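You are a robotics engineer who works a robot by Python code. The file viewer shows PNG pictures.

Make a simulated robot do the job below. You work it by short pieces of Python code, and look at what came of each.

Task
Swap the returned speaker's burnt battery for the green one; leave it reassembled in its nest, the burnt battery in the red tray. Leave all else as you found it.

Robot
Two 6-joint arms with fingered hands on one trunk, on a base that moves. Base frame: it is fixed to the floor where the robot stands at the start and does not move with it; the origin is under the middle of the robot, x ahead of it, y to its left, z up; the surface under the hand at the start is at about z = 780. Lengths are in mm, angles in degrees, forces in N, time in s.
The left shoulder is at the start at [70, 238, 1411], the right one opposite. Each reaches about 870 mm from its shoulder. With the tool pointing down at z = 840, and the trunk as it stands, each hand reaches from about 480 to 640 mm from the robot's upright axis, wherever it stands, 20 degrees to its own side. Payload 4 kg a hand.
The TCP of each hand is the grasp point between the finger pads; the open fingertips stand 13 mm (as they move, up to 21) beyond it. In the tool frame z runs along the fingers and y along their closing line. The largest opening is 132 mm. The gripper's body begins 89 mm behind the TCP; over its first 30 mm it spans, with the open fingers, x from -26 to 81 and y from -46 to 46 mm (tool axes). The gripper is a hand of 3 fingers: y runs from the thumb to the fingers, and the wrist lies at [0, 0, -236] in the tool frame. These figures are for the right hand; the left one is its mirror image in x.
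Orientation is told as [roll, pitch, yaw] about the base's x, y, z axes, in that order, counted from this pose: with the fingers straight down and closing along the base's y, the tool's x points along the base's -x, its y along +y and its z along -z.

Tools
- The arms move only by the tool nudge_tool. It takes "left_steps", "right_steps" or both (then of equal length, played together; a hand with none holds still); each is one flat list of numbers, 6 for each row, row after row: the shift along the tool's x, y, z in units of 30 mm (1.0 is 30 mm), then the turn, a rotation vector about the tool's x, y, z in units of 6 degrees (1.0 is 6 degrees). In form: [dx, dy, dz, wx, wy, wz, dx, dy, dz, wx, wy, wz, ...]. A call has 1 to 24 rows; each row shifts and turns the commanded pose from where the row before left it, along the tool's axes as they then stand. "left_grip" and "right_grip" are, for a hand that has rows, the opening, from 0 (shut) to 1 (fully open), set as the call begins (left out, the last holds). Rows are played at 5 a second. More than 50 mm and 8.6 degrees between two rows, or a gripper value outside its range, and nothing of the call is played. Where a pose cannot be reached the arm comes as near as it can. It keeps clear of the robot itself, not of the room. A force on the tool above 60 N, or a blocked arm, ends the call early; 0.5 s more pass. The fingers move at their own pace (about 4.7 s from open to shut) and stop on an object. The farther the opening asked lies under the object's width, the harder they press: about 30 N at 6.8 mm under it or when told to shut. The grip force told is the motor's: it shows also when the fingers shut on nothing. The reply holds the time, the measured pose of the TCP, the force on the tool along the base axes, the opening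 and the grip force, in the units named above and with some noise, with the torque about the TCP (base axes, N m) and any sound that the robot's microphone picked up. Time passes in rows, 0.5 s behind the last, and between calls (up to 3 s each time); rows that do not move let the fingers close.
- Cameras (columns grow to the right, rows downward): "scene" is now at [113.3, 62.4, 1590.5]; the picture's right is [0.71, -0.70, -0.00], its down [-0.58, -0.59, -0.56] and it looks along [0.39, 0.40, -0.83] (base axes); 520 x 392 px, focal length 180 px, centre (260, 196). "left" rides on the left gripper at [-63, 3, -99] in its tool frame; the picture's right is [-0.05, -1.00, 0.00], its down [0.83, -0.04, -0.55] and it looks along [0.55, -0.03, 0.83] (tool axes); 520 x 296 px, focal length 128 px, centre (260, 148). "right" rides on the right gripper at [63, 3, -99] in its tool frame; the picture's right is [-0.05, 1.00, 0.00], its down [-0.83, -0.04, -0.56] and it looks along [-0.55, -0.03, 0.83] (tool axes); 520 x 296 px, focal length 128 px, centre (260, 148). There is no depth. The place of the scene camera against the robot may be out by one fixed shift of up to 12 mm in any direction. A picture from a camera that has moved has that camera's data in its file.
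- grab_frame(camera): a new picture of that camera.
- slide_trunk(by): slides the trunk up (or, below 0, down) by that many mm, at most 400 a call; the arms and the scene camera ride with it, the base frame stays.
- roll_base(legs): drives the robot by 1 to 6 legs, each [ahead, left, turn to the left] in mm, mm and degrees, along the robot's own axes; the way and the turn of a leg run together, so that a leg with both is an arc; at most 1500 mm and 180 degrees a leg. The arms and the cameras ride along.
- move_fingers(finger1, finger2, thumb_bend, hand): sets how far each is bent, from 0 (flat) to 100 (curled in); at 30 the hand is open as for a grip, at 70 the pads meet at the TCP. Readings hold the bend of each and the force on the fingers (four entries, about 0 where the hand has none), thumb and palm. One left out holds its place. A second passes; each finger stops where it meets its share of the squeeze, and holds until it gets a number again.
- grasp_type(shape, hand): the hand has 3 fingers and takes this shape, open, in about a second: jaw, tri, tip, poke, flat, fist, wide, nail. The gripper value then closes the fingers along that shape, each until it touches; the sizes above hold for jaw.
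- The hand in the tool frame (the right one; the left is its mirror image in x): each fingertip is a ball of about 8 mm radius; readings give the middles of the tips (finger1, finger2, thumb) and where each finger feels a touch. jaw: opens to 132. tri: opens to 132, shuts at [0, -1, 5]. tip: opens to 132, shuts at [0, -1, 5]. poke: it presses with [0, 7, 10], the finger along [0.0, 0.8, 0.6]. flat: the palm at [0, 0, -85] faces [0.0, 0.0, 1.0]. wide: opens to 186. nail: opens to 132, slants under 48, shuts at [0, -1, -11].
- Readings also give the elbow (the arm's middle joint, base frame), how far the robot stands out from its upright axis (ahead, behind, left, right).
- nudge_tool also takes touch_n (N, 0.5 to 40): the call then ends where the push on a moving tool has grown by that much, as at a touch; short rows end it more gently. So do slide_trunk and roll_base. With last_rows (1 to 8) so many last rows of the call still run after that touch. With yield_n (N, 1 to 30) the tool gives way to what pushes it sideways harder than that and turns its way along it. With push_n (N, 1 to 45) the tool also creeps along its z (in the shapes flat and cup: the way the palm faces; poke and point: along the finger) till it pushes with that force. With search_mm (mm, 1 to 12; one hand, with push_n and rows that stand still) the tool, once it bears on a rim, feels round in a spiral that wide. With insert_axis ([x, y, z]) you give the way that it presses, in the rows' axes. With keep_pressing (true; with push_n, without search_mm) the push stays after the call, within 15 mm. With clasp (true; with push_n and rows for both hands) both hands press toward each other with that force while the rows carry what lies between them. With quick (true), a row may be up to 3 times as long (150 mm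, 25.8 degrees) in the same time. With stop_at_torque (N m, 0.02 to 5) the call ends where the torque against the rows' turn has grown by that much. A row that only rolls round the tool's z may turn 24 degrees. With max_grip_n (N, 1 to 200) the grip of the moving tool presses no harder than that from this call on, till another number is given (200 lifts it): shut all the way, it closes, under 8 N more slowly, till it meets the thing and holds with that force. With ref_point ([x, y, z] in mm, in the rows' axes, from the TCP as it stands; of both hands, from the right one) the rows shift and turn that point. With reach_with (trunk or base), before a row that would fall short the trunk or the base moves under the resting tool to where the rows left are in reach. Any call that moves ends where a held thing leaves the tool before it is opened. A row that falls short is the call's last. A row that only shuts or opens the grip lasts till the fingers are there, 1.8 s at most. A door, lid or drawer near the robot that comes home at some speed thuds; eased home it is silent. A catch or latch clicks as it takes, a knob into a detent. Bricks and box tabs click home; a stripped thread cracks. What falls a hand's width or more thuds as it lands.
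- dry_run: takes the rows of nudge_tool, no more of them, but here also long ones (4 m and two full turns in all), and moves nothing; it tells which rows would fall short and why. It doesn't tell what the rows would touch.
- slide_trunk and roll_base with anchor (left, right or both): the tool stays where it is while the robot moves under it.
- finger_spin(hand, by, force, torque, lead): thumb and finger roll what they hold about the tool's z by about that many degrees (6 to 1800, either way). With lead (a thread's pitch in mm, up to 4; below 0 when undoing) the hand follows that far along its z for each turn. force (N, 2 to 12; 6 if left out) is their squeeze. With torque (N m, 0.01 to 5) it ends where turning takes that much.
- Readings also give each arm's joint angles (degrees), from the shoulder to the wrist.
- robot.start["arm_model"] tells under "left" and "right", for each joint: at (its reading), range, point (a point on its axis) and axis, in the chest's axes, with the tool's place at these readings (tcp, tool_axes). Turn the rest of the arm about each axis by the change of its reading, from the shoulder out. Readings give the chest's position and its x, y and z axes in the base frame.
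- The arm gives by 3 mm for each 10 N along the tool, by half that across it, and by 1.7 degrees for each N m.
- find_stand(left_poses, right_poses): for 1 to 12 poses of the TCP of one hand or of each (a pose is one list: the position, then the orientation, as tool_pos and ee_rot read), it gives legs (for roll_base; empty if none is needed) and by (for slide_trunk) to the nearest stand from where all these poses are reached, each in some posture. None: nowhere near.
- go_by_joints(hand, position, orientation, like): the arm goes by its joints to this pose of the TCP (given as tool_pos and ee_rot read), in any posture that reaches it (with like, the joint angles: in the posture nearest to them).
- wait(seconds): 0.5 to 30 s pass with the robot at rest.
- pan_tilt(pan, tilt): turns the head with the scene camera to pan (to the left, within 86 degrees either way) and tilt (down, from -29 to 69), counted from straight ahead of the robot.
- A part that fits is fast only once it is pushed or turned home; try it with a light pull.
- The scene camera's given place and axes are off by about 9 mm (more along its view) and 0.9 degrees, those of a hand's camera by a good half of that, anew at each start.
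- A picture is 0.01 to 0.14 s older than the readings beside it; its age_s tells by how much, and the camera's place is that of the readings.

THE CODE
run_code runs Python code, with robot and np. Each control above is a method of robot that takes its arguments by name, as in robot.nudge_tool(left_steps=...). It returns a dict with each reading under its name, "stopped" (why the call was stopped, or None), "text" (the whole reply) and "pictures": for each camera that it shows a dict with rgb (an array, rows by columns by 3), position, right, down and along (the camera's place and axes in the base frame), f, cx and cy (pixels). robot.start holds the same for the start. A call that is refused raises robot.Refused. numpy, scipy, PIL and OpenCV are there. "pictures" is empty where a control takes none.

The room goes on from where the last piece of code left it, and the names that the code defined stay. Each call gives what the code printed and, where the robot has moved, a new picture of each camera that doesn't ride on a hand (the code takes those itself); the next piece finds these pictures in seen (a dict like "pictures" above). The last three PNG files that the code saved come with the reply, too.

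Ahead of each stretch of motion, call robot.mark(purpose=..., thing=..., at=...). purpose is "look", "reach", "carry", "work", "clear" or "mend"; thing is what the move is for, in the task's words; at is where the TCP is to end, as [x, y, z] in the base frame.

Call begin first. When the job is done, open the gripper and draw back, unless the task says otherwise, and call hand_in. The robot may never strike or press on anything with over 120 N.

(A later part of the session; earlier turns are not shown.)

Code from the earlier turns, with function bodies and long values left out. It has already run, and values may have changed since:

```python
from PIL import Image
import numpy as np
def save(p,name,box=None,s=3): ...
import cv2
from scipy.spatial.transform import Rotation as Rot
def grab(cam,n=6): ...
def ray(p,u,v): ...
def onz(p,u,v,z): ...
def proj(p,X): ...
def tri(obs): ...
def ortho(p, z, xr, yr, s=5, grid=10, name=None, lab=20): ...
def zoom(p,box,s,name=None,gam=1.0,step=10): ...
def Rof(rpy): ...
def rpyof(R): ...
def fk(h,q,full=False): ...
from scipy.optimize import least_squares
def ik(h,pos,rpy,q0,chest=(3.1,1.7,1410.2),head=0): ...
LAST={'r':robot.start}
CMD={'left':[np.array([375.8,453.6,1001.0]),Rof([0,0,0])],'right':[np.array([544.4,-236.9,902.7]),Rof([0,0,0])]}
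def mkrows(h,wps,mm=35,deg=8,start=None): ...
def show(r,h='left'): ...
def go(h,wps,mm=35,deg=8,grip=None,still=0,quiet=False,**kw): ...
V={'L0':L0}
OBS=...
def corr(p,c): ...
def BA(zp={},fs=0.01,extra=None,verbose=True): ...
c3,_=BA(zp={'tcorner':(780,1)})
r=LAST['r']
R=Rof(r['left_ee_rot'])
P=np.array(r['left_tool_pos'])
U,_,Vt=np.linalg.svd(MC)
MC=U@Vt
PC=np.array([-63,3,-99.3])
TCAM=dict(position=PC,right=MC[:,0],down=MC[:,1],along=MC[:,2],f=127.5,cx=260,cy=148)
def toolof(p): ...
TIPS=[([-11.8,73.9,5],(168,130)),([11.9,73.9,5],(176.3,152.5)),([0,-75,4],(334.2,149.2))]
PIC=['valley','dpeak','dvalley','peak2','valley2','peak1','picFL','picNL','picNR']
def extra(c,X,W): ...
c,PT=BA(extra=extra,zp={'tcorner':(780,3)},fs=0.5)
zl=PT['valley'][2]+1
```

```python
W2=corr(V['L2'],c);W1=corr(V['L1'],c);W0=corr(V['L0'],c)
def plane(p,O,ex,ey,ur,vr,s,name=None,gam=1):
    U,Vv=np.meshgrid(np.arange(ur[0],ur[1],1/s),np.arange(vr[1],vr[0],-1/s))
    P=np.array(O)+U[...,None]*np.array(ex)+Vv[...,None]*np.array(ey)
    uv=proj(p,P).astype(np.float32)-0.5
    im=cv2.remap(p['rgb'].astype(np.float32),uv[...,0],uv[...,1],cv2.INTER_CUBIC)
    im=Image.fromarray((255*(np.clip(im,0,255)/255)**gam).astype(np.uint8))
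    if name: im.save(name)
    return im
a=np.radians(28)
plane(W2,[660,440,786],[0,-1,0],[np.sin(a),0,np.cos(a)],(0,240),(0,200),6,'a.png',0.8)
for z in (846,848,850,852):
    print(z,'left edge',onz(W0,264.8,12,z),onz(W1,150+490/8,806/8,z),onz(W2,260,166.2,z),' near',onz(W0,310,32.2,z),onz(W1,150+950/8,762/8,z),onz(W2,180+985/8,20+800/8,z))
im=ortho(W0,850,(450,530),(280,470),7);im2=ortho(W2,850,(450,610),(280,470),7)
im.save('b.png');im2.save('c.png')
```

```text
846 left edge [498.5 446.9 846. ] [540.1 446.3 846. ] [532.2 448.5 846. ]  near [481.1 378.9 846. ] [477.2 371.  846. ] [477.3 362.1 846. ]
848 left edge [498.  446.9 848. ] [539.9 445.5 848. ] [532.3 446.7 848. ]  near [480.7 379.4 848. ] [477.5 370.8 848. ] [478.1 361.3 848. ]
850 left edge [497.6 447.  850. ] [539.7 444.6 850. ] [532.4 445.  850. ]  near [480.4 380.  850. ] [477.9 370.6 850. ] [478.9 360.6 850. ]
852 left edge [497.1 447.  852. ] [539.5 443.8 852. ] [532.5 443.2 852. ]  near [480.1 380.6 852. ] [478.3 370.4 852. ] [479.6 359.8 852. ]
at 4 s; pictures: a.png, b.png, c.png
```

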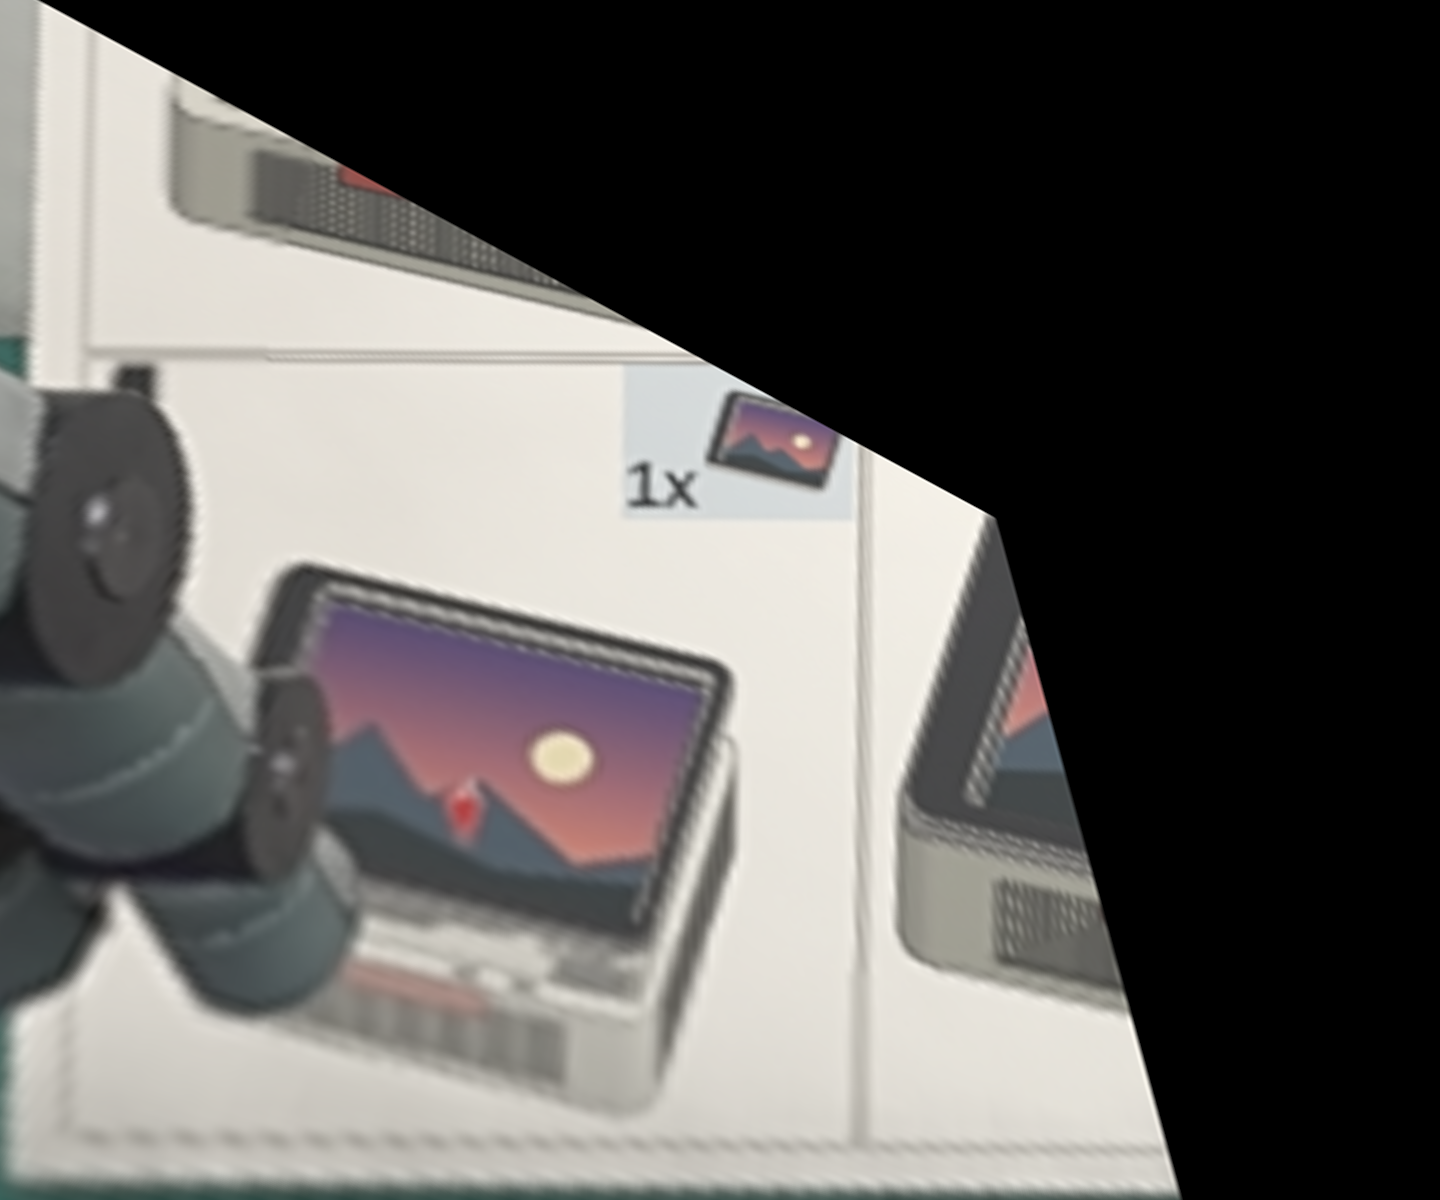

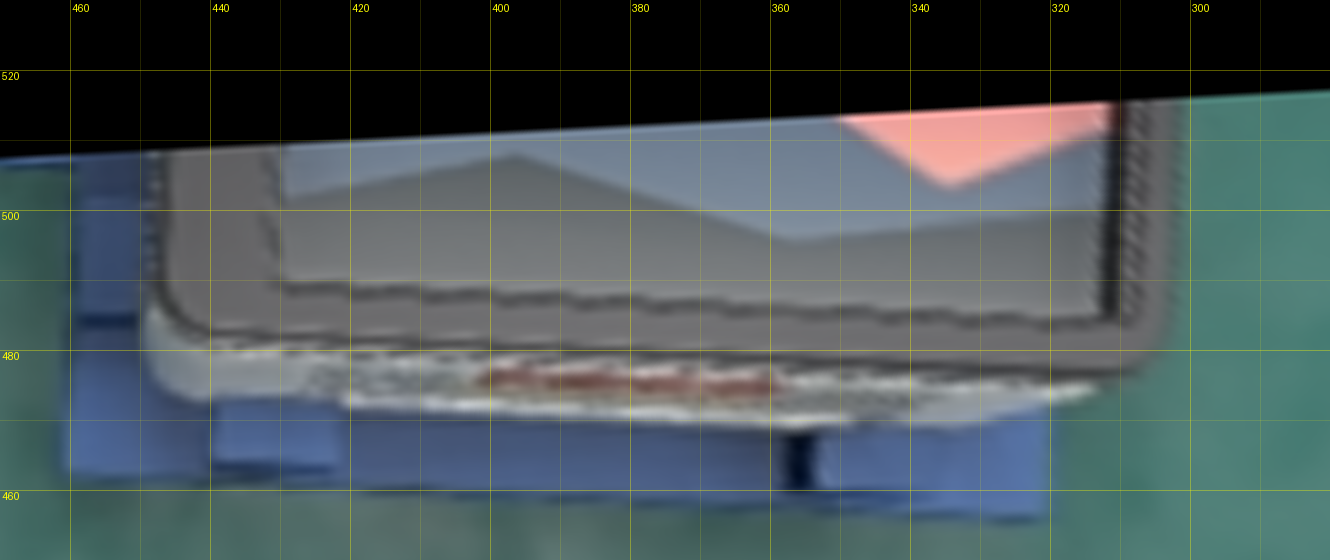

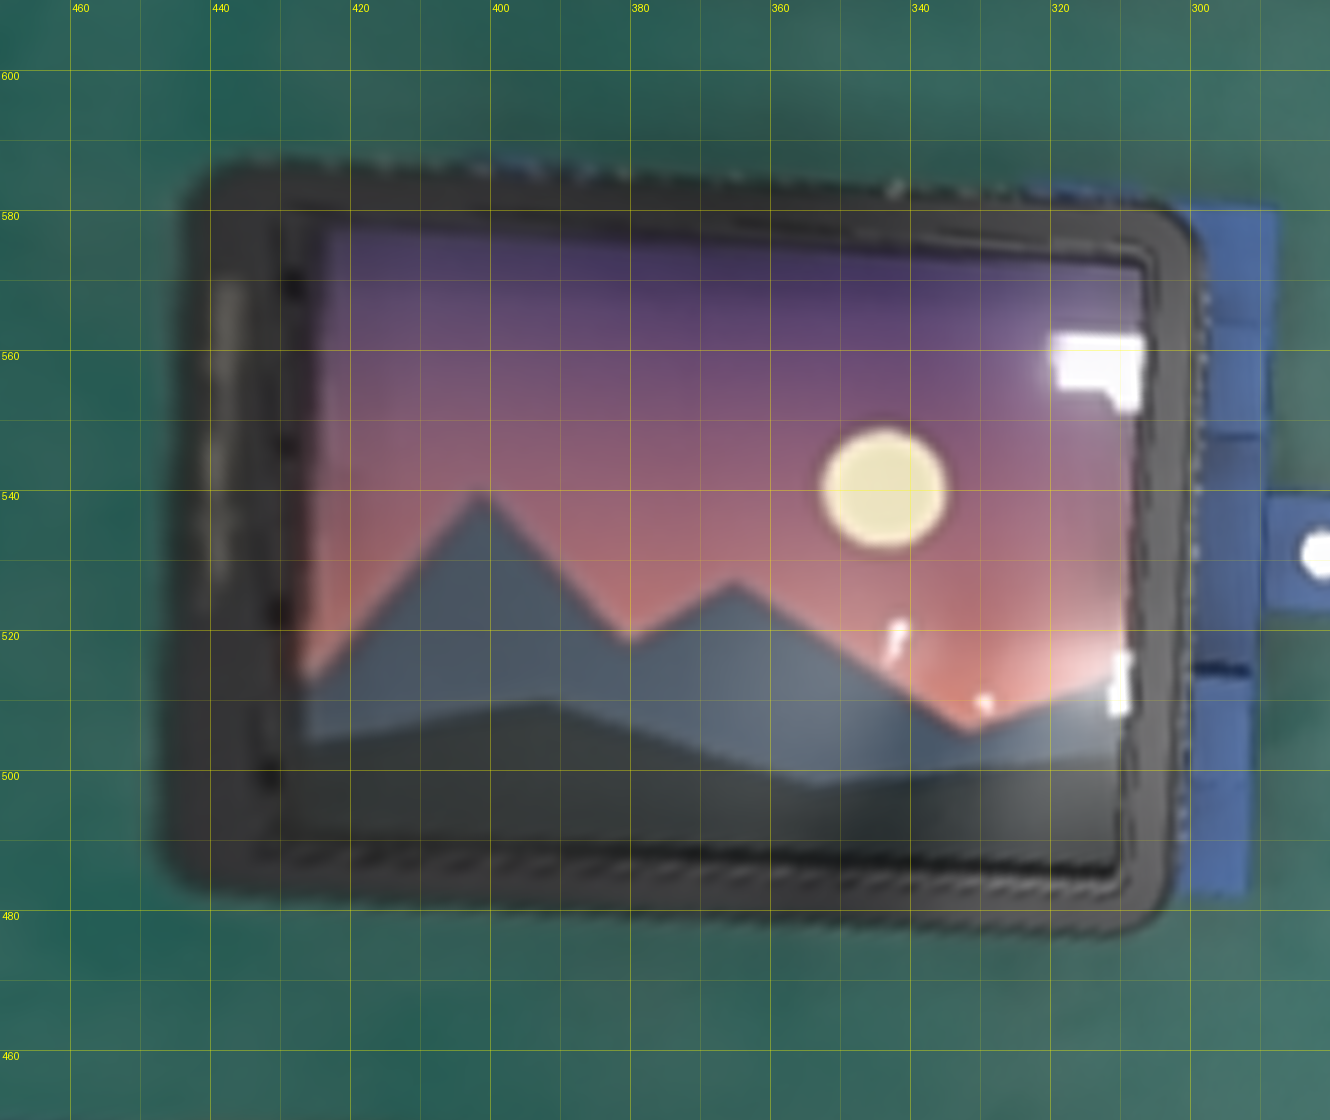

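```python
plane(W2,[660,440,786],[0,-1,0],[np.sin(a),0,np.cos(a)],(90,195),(10,100),13,'a.png',0.55)
robot.mark(purpose='reach',thing="returned speaker's lid",at=[532,373,857])
r=go('left',[([533.3,374.2,873],[0,0,-92.5])],mm=15,grip=118/132,still=1)
V['L3']=grab('left',8)
print(toolof(V['L3'])[0],rpyof(toolof(V['L3'])[1]))
zoom(V['L3'],(150,30,370,200),7,'b.png',gam=0.7)
```

```text
t 5.4 stop None
   tool_pos=[533.0, 372.7, 876.1] ee_rot=[0.0, -0.2, -92.6] contact_force=[0.3, -0.5, 0.3] torque=[0.03, 0.03, 0.01] finger_gap=113.5 grip_force=0.0 finger forces=[0.0, 0.0, 0.0, 0.0, 0.1, 0.0] fingertips=[[-11.4, 63.8, 6.2], [12.1, 63.2, 6.2], [-0.3, -64.3, 5.0]] joint angles=[22.7, 16.8, 0.0, 66.9, 15.7, -90.4, -9.0]
   > left joints allow a turn about the tool's z of: [160.0, -180.0]
[532.  372.5 874.9] [  0.1  -0.4 -92.3]
at 5 s; pictures: scene, a.png, b.png
```

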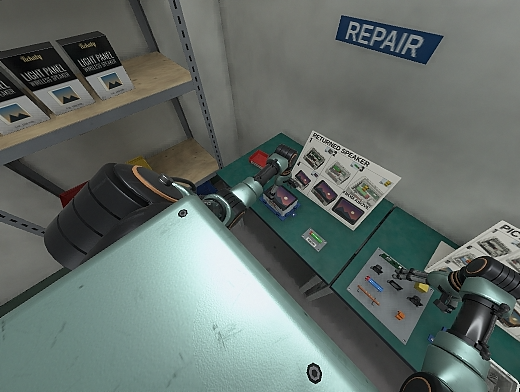

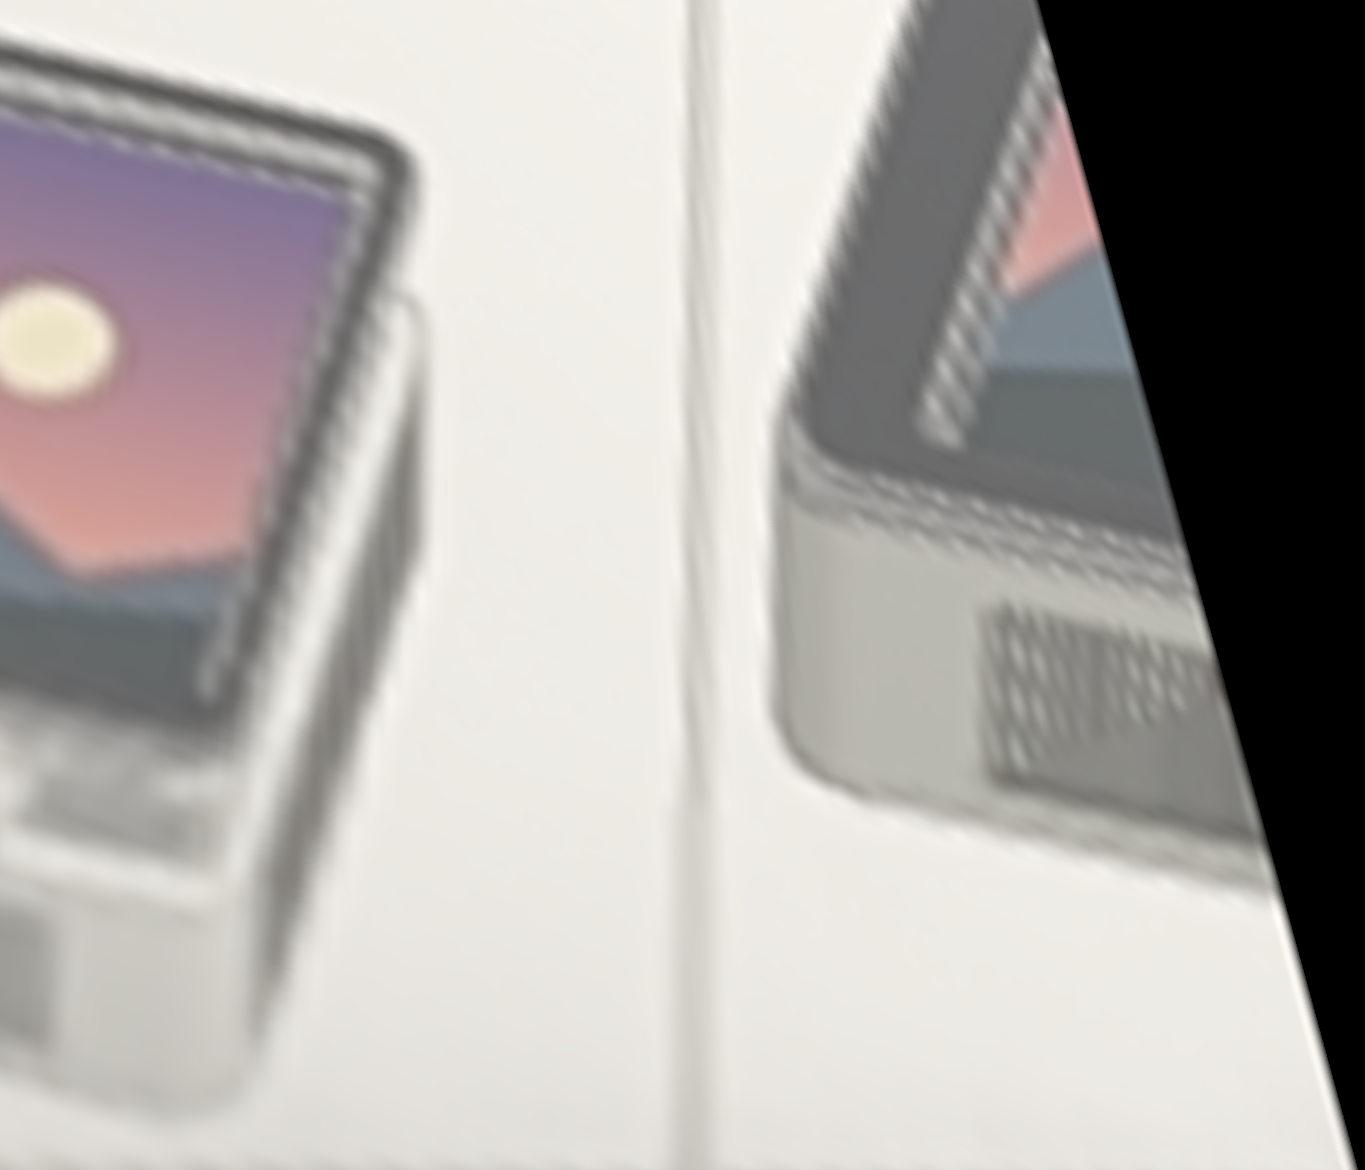

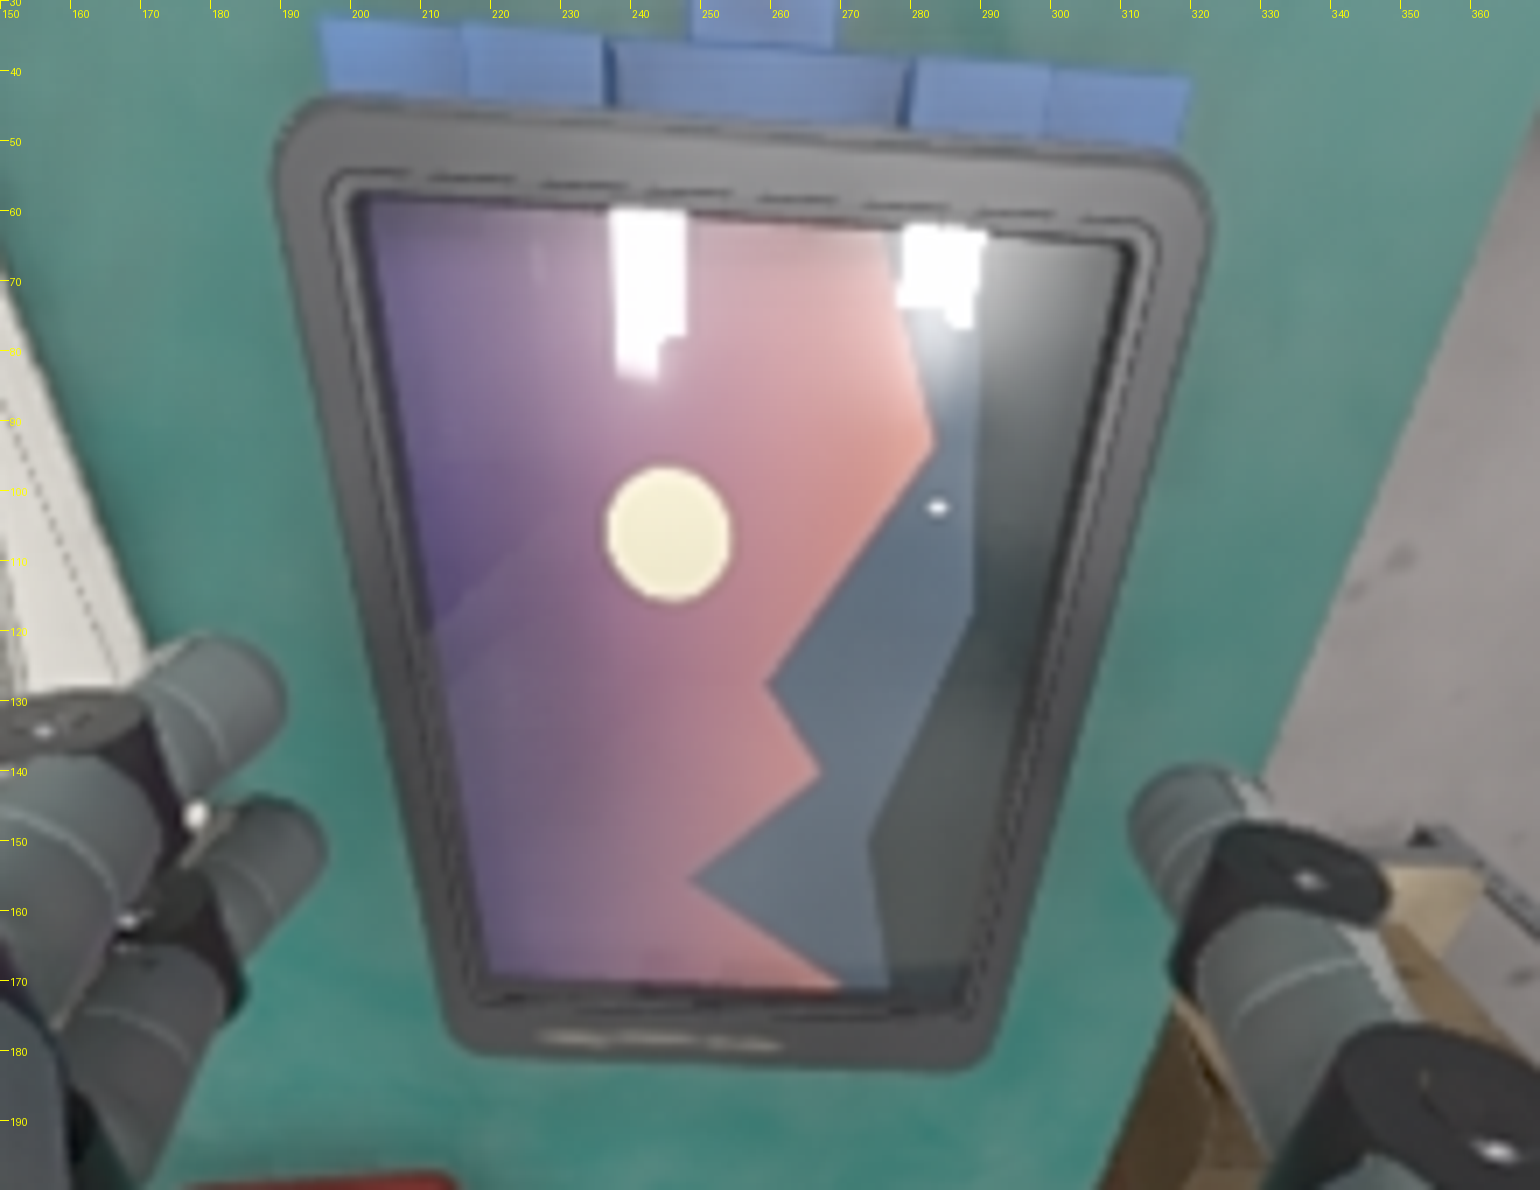

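```python
def Z(box,s,u,v): return (box[0]+u/s,box[1]+v/s)
b=(150,30)
for n,uv in dict(valley=(936,445),peak2=(764,684),valley2=(822,772),peak1=(688,879),dpeak=(868,847),dvalley=(974,615),picFL=(489,975),picNR=(1120,249),nestNR=(1191,77)).items():
    OBS[n]['L3']=Z(b,7,*uv)
OBS['sun']={'L2':Z((180,20),8,621.5,678.5),'L3':Z(b,7,668.5,535)}
OBS['nestFR']={'L2':Z((180,20),8,316,200),'L3':Z(b,7,319,17)}
OBS['dv2']={'L2':Z((180,20),8,742,1104),'L3':Z(b,7,845,987),'L1':Z((150,0),8,648,843)}
PIC+=['sun','dv2']
TIPS+=[([-11.7,63.5,6.2],Z(b,7,222,698)),([12,63.3,6.2],Z(b,7,273,852)),([0,-64.3,5.0],Z(b,7,1188,822))]
def BA(zp={},fs=0.5,extra=None,verbose=True):
    names=list(OBS);ks=[k for k in V if any(k in OBS[n] for n in names)]
    X0=np.array([tri([(corr(V[k],c),*uv) for k,uv in OBS[n].items()])[0] for n in names]);nk=len(ks)
    def un(x):
        cc=x[:7];D=x[7:7+6*nk].reshape(-1,6);X=x[7+6*nk:].reshape(-1,3)
        return cc,D,X,{k:corr(V[k],cc+np.r_[D[i],0]) for i,k in enumerate(ks)}
    def f(x):
        cc,D,X,W=un(x)
        res=[(proj(W[k],X[i])-uv)/0.3 for i,n in enumerate(names) for k,uv in OBS[n].items()]
        res+= [cc[:3]/0.5,cc[3:6]/4,[cc[6]/fs],(D/[.12,.12,.12,.5,.5,.5]).ravel()]
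        res+=[[(X[names.index(n)][2]-z)/s] for n,(z,s) in zp.items()]
        if extra: res+=extra(cc,dict(zip(names,X)),W)
        return np.concatenate(res)
    s=least_squares(f,np.r_[c,np.zeros(6*nk),X0.ravel()],loss='soft_l1',max_nfev=25)
    cc,D,X,W=un(s.x);sd=np.sqrt(np.diag(np.linalg.inv(s.jac.T@s.jac)))
    print('c',np.round(cc,2).tolist(),'sd',np.round(sd[:7],2).tolist(),'cost',s.cost,len(s.fun)-len(s.x))
    for i,n in enumerate(names):
        if verbose is True or (verbose and n in verbose): print(n,X[i],sd[7+6*nk+3*i:][:3],[(k,np.round(proj(W[k],X[i])-uv,1).tolist()) for k,uv in OBS[n].items()])
    return cc,dict(zip(names,X)),W
c,PT,W=BA(extra=extra,zp={'tcorner':(780,3)})
print([proj(corr(TCAM,c),a_)-b_ for a_,b_ in TIPS])
for z in (846,848,850,852):
    print(z,'left edge',onz(W['L0'],264.8,12,z),onz(W['L2'],260,166.2,z),onz(W['L3'],*Z(b,7,720,1066),z))
ortho(W['L3'],PT['sun'][2]+4,(460,610),(280,470),7,name='a.png')
```

```text
c [0.06, -0.06, 0.05, 5.72, -2.5, 3.29, -0.12] sd [0.15, 0.29, 0.2, 1.02, 0.51, 1.02, 0.43] cost 18.912542499557077 70
valley [504.5 332.4 845.6] [0.6 0.6 1.6] [('L0', [0.2, -0.4]), ('L1', [0.3, 0.2]), ('L2', [0.0, 0.7]), ('L3', [0.1, -0.1])]
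dpeak [509.1 396.2 845.7] [0.6 0.9 1.6] [('L0', [0.4, 0.0]), ('L1', [-0.6, 0.3]), ('L2', [-0.1, 0.3]), ('L3', [0.1, -0.3])]
dvalley [496.6 355.6 845.8] [0.6 0.7 1.6] [('L0', [0.1, 0.1]), ('L2', [0.1, -0.1]), ('L3', [-0.1, 0.1])]
peak2 [526.9 366.6 845.8] [0.6 0.8 1.6] [('L1', [-0.1, 0.0]), ('L2', [-0.0, -0.2]), ('L3', [0.1, 0.0])]
valley2 [517.5 382.2 845.7] [0.6 0.8 1.6] [('L1', [0.1, -0.3]), ('L2', [0.0, 0.1]), ('L3', [0.0, 0.1])]
peak1 [540.2 403.7 845.8] [0.6 1.  1.6] [('L1', [0.0, 0.0]), ('L2', [0.0, -0.1]), ('L3', [-0.0, 0.1])]
screw [527.3 272.5 785.5] [0.9 1.  4.2] [('L1', [-0.0, -0.0]), ('L2', [0.0, -0.0])]
nestNR [460.3 288.5 789.5] [0.8 0.7 2.3] [('L0', [-0.2, -0.1]), ('L1', [0.1, -0.3]), ('L2', [-0.1, -0.0]), ('L3', [0.2, 0.1])]
card [662.8 440.  787.1] [2.2 2.  3.7] [('L1', [0.1, 0.0]), ('L2', [-0.1, 0.0])]
cardin [664.2 429.4 797. ] [2.1 1.9 3.5] [('L1', [-0.0, -0.0]), ('L2', [0.0, -0.0])]
tcorner [421.1 789.4 779.6] [2.  4.2 2.6] [('L0', [0.1, 0.1]), ('L1', [-0.2, 0.1]), ('L2', [-0.1, 0.0])]
picFL [578.7 426.5 845.8] [0.8 1.2 1.6] [('L1', [-0.1, -0.0]), ('L2', [0.2, -0.1]), ('L3', [-0.0, 0.0])]
picNL [491.  429.5 845.8] [0.6 0.9 1.6] [('L0', [-0.2, -0.0]), ('L1', [0.2, -0.2])]
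picNR [485.4 310.8 846.1] [0.7 0.6 1.6] [('L0', [-0.3, 0.5]), ('L2', [-0.5, -0.2]), ('L3', [-0.1, -0.0])]
estop [148.  123.6 258.5] [ 8.7  7.  21.8] [('L0', [-0.1, -0.1]), ('L1', [0.1, 0.0])]
sun [540.3 344.4 845.8] [0.7 0.7 1.6] [('L2', [0.1, -0.1]), ('L3', [-0.1, 0.1])]
nestFR [596.4 281.9 786.7] [1.6 0.9 4.3] [('L2', [-0.0, 0.0]), ('L3', [0.0, -0.0])]
dv2 [511.6 429.2 845.8] [0.6 1.1 1.6] [('L2', [0.3, -0.2]), ('L3', [-0.2, 0.0]), ('L1', [-0.1, 0.1])]
[array([ 0.3, -0.2]), array([ 0.6, -0.3]), array([-0.8, -0.5]), array([-0.4,  0.1]), array([-0.4,  0.2]), array([2.1, 0.2])]
846 left edge [498.5 447.  846. ] [532.2 448.5 846. ] [535.6 450.9 846. ]
848 left edge [498. 447. 848.] [532.3 446.7 848. ] [535.5 448.7 848. ]
850 left edge [497.5 447.1 850. ] [532.4 444.9 850. ] [535.4 446.4 850. ]
852 left edge [497.1 447.1 852. ] [532.5 443.2 852. ] [535.2 444.2 852. ]
at 5 s; pictures: a.png
```

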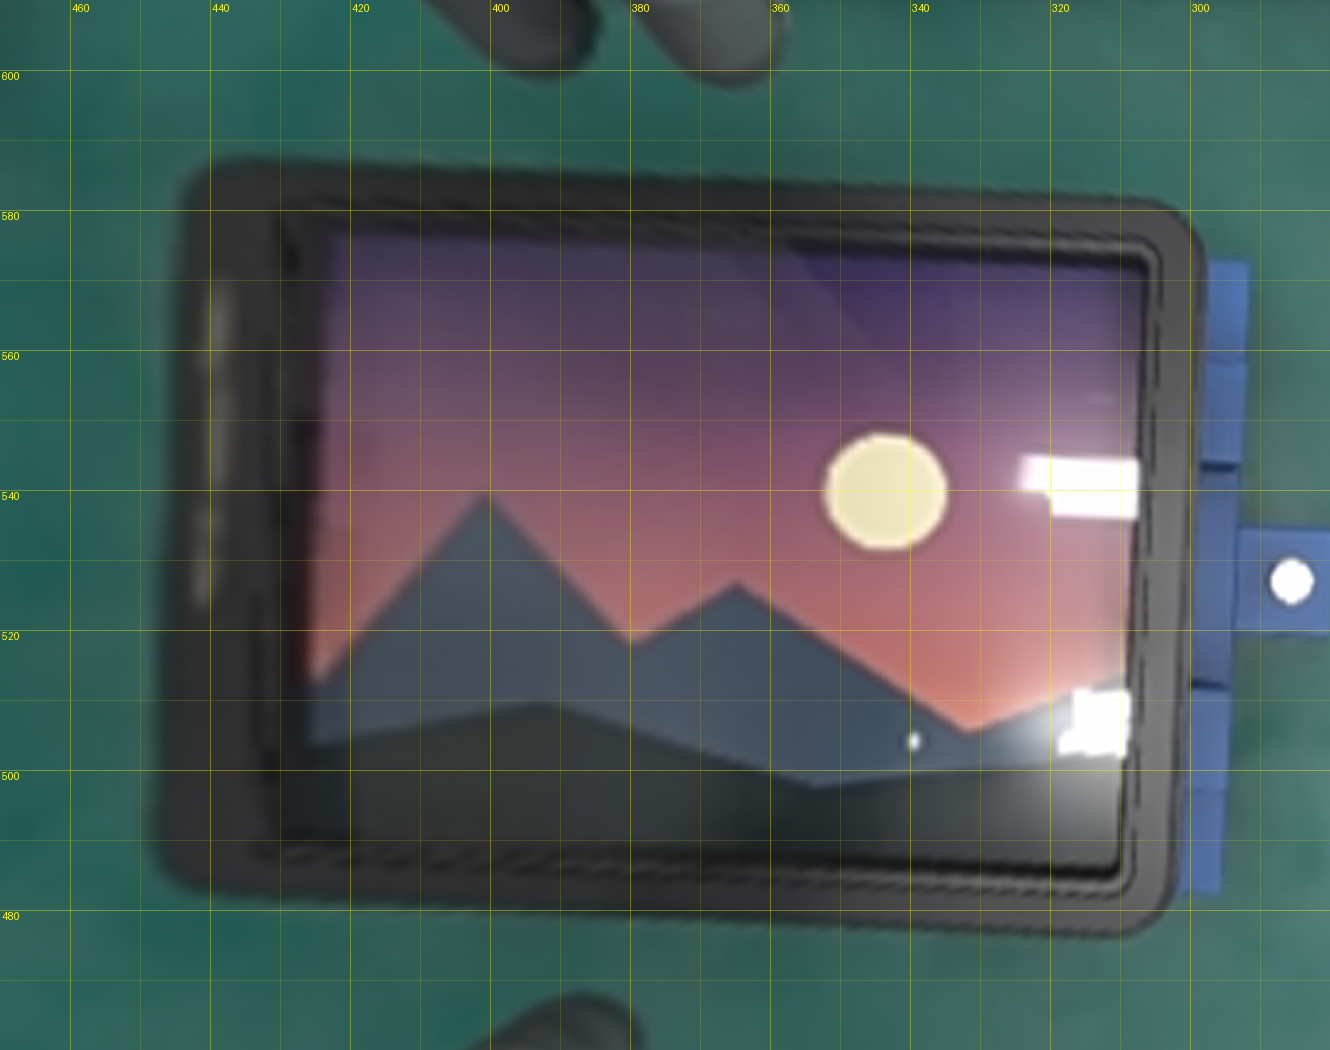

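```python
def avg(n=3,h='left'):
    rs=[robot.wait(seconds=0.5) for _ in range(n)];LAST['r']=rs[-1]
    o={k:np.mean([r[h+'_'+k] for r in rs],0) for k in ['tool_pos','ee_rot','contact_force','torque','finger_gap','grip_force','fingertips']}
    print({k:np.round(v,2).tolist() for k,v in o.items()});return o
o=avg(2)
print(LAST['r']['text'])
```

```text
{'tool_pos': [533.0, 372.9, 876.2], 'ee_rot': [0.0, -0.2, -92.6], 'contact_force': [0.3, 0.1, 0.45], 'torque': [0.03, 0.04, 0.0], 'finger_gap': 116.7, 'grip_force': 0.1, 'fingertips': [[-12.5, 66.4, 4.8], [12.4, 67.0, 5.5], [0.5, -68.1, 4.3]]}
time: 6.4
left_tool_pos: [533.0, 372.9, 876.3]
left_ee_rot: [0.0, -0.2, -92.6]
left_contact_force: [0.4, 0.6, 0.2]
left_mean force: [0.2, 0.3, -0.04]
left_torque: [0.02, 0.04, 0.01]
left_finger_gap: 116.9
left_grip_force: 0.1
left_shape: jaw
left_bend: [34.0, 34.0, 35.0]
left_finger forces: [0.0, 0.0, 0.0, 0.0, 0.1, 0.1]
left_fingertips: [[-12.5, 66.4, 4.8], [12.4, 67.0, 5.5], [0.5, -68.1, 4.3]]
left_joint angles: [22.8, 16.8, 0.0, 66.9, 15.7, -90.4, -9.0]
left_elbow: [213.4, 328.9, 1137.5]
right_tool_pos: [543.4, -235.7, 902.1]
right_ee_rot: [0.0, 0.2, 0.1]
right_contact_force: [1.3, 1.0, 0.3]
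right_mean force: [0.05, -0.2, -0.14]
right_torque: [-0.01, 0.0, 0.0]
right_finger_gap: 131.7
right_grip_force: 0.0
right_shape: jaw
right_bend: [30.0, 30.0, 30.0]
right_finger forces: [0.1, 0.0, 0.1, 0.0, 0.0, 0.0]
right_fingertips: [[11.9, 74.7, 5.0], [-12.1, 73.6, 4.5], [0.1, -74.8, 4.4]]
right_joint angles: [23.5, -0.1, 0.0, 74.0, -0.1, -97.5, -90.0]
right_elbow: [225.2, -236.8, 1128.2]
trunk travel left (down, up): [-856.0, 84.0]
robot x, y, heading: [-3.9, 3.4, -0.1]
stands out: [612.0, 235.0, 415.0, 323.0]
chest position: [4.3, 0.7, 1409.7]
chest axes: [[1.0, 0.0, -0.0028], [0.0, 1.0, -0.0005], [0.0028, 0.0005, 1.0]]
head pan, tilt: [45.4, 55.7]
at 6 s; pictures: scene
```

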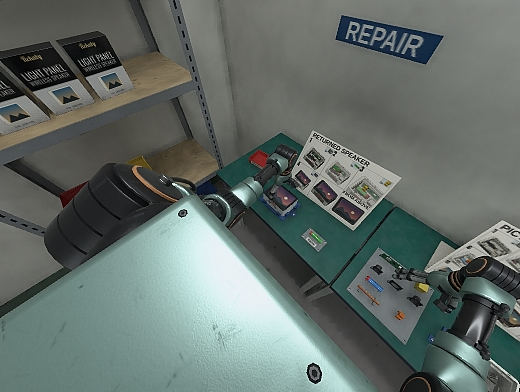

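```python
TIPS=TIPS[:3]
CMD['left'][0]=np.array([532.1,372.9,875.2])
robot.mark(purpose='reach',thing="returned speaker's lid",at=[532.4,372.8,851.5])
r=go('left',[([532.4,372.8,851.5],None)],mm=8,touch_n=4)
if not r['stopped']:
    r=go('left',[],still=8,grip=0.0,max_grip_n=22)
V['L4']=grab('left',8)
print(toolof(V['L4'])[0],rpyof(toolof(V['L4'])[1]))
zoom(V['L4'],(130,0,390,210),6,'b.png',gam=0.7)
```

```text
t 7.8 stop None
   tool_pos=[534.2, 373.5, 851.2] ee_rot=[0.0, -0.2, -92.6] contact_force=[-0.1, -0.2, 0.2] torque=[0.05, 0.02, -0.01] finger_gap=116.9 grip_force=0.0 finger forces=[0.0, 0.1, 0.0, 0.1, 0.0, 0.0] fingertips=[[-12.5, 66.4, 4.8], [12.4, 67.0, 5.5], [0.5, -68.1, 4.3]] joint angles=[23.6, 15.8, 0.0, 61.5, 14.8, -85.9, -10.0]
   > left joints allow a turn about the tool's z of: [160.0, -180.0]
t 10.2 stop None
   tool_pos=[532.9, 371.7, 850.3] ee_rot=[0.0, -0.2, -92.6] contact_force=[-1.0, 0.3, 0.8] torque=[-0.01, 0.01, 0.02] finger_gap=101.8 grip_force=22.3 finger forces=[10.6, 10.7, 0.0, 0.0, 21.2, 0.0] fingertips=[[-11.5, 57.7, 6.4], [12.5, 58.1, 5.9], [0.5, -61.5, 4.7]] joint angles=[23.5, 15.9, 0.0, 61.6, 14.8, -86.0, -10.0]
   > left_mean force: [0.08, 0.08, 0.65]
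   > left_touch: [[-11.8, 52.9, 5.5], [10.9, 52.9, 5.1], [0.3, -54.8, 2.8]]
   > right_mean force: [0.13, -0.03, 0.14]
   > left joints allow a turn about the tool's z of: [160.0, -180.0]
[532.  372.6 852.1] [  0.   -0.3 -92.4]
at 10 s; pictures: scene, b.png
```

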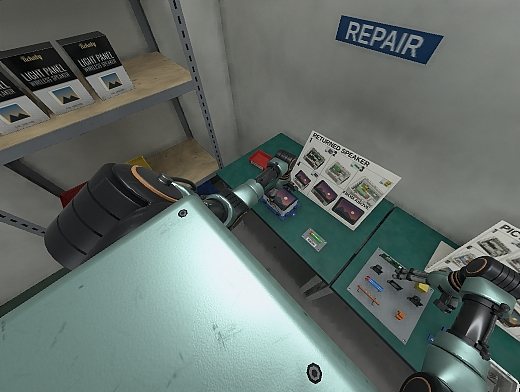

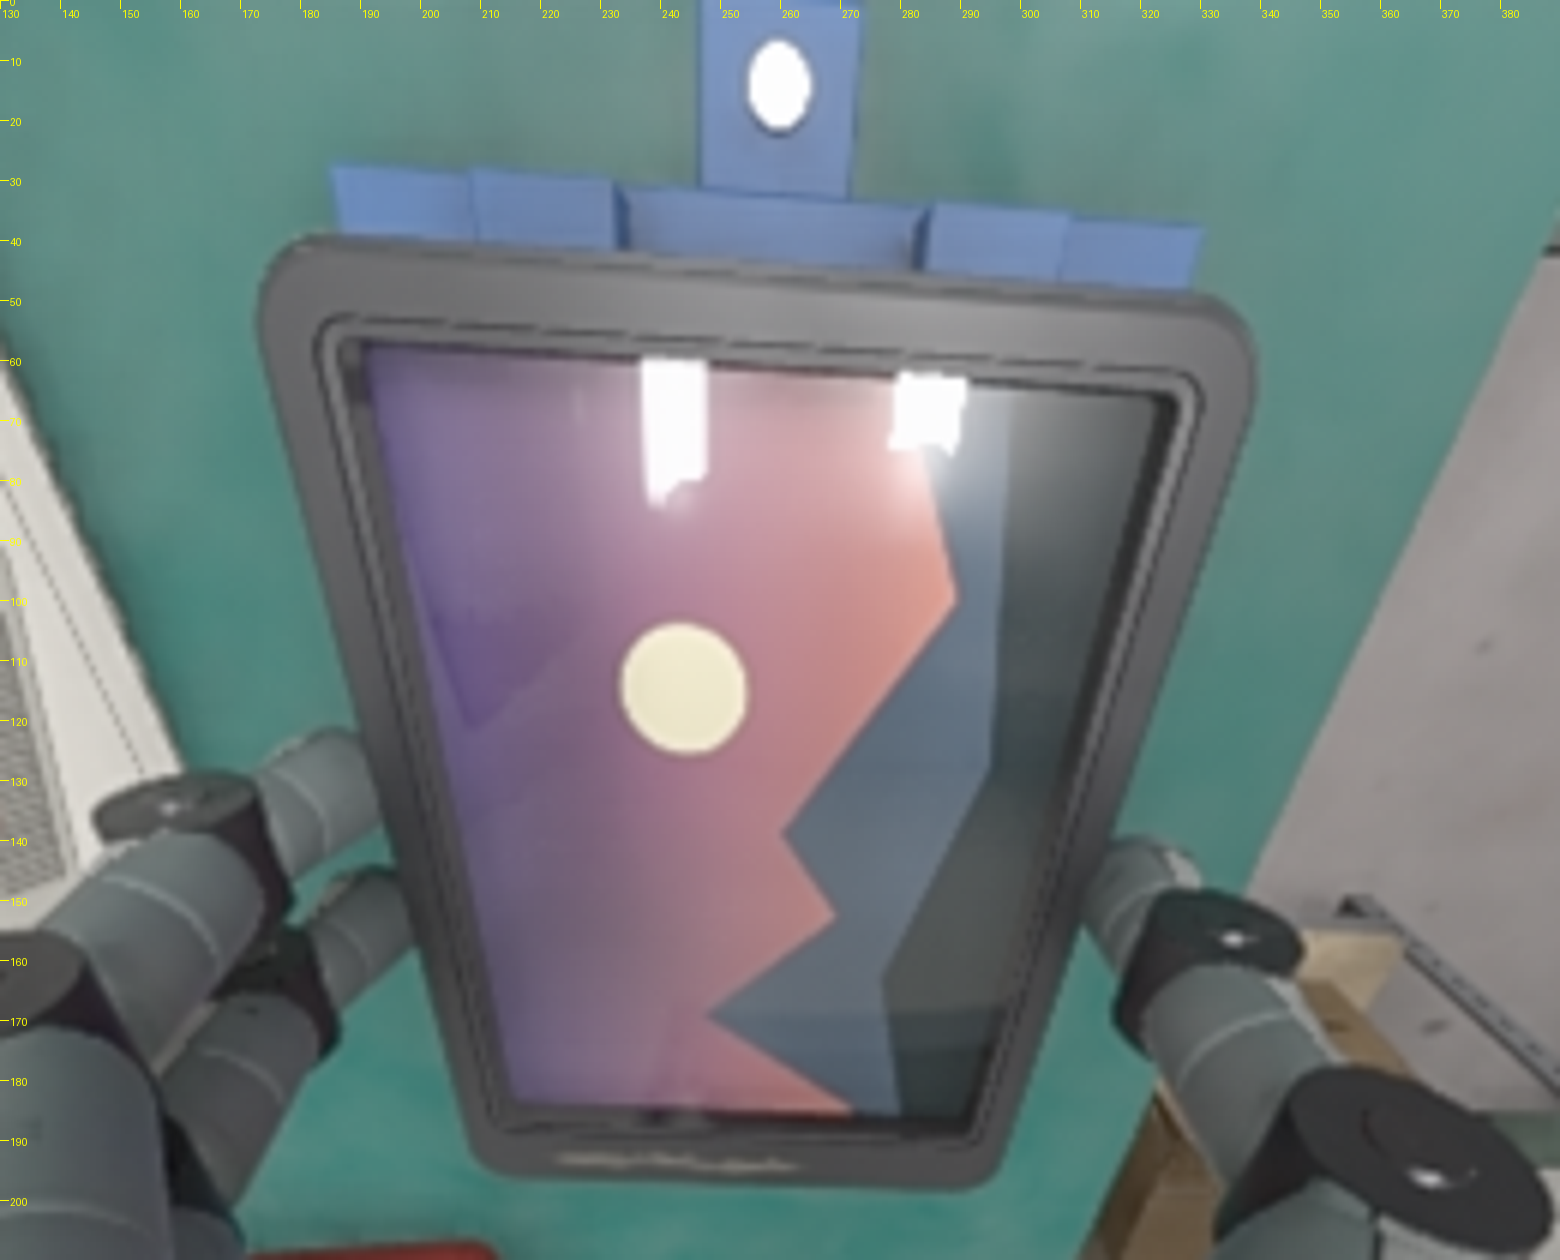

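```python
LID0=[CMD['left'][0].copy(),CMD['left'][1].copy()]
robot.mark(purpose='work',thing="returned speaker's lid",at=[532.4,372.8,863.5])
r=go('left',[([532.4,372.8,863.5],None)],mm=1.5,still=2)
V['L5']=grab('left',8)
print(toolof(V['L5'])[0],rpyof(toolof(V['L5'])[1]))
zoom(V['L5'],(130,0,390,210),6,'b.png',gam=0.7)
S=grab('scene',8);zoom(S,(240,160,320,230),14,'a.png')
```

```text
t 12.3 stop None
   tool_pos=[532.4, 373.7, 862.6] ee_rot=[0.0, -0.2, -92.6] contact_force=[-0.5, 0.4, -4.7] torque=[-0.02, -0.04, 0.0] finger_gap=101.7 grip_force=21.9 finger forces=[10.5, 10.5, 0.0, 0.0, 21.0, 0.1] fingertips=[[-11.5, 57.7, 6.4], [12.5, 58.1, 5.9], [0.5, -61.5, 4.7]] joint angles=[22.9, 16.3, 0.0, 64.6, 15.3, -88.3, -9.4]
   > left_mean force: [0.26, -0.28, -4.13]
   > left_touch: [[-11.1, 53.0, 6.0], [11.5, 52.8, 5.8], [0.7, -55.1, 3.6]]
   > right_mean force: [0.1, -0.16, -0.26]
   > left joints allow a turn about the tool's z of: [160.0, -180.0]
[532.3 372.6 863.5] [  0.   -0.4 -92.4]
at 12 s; pictures: scene, b.png, a.png
```

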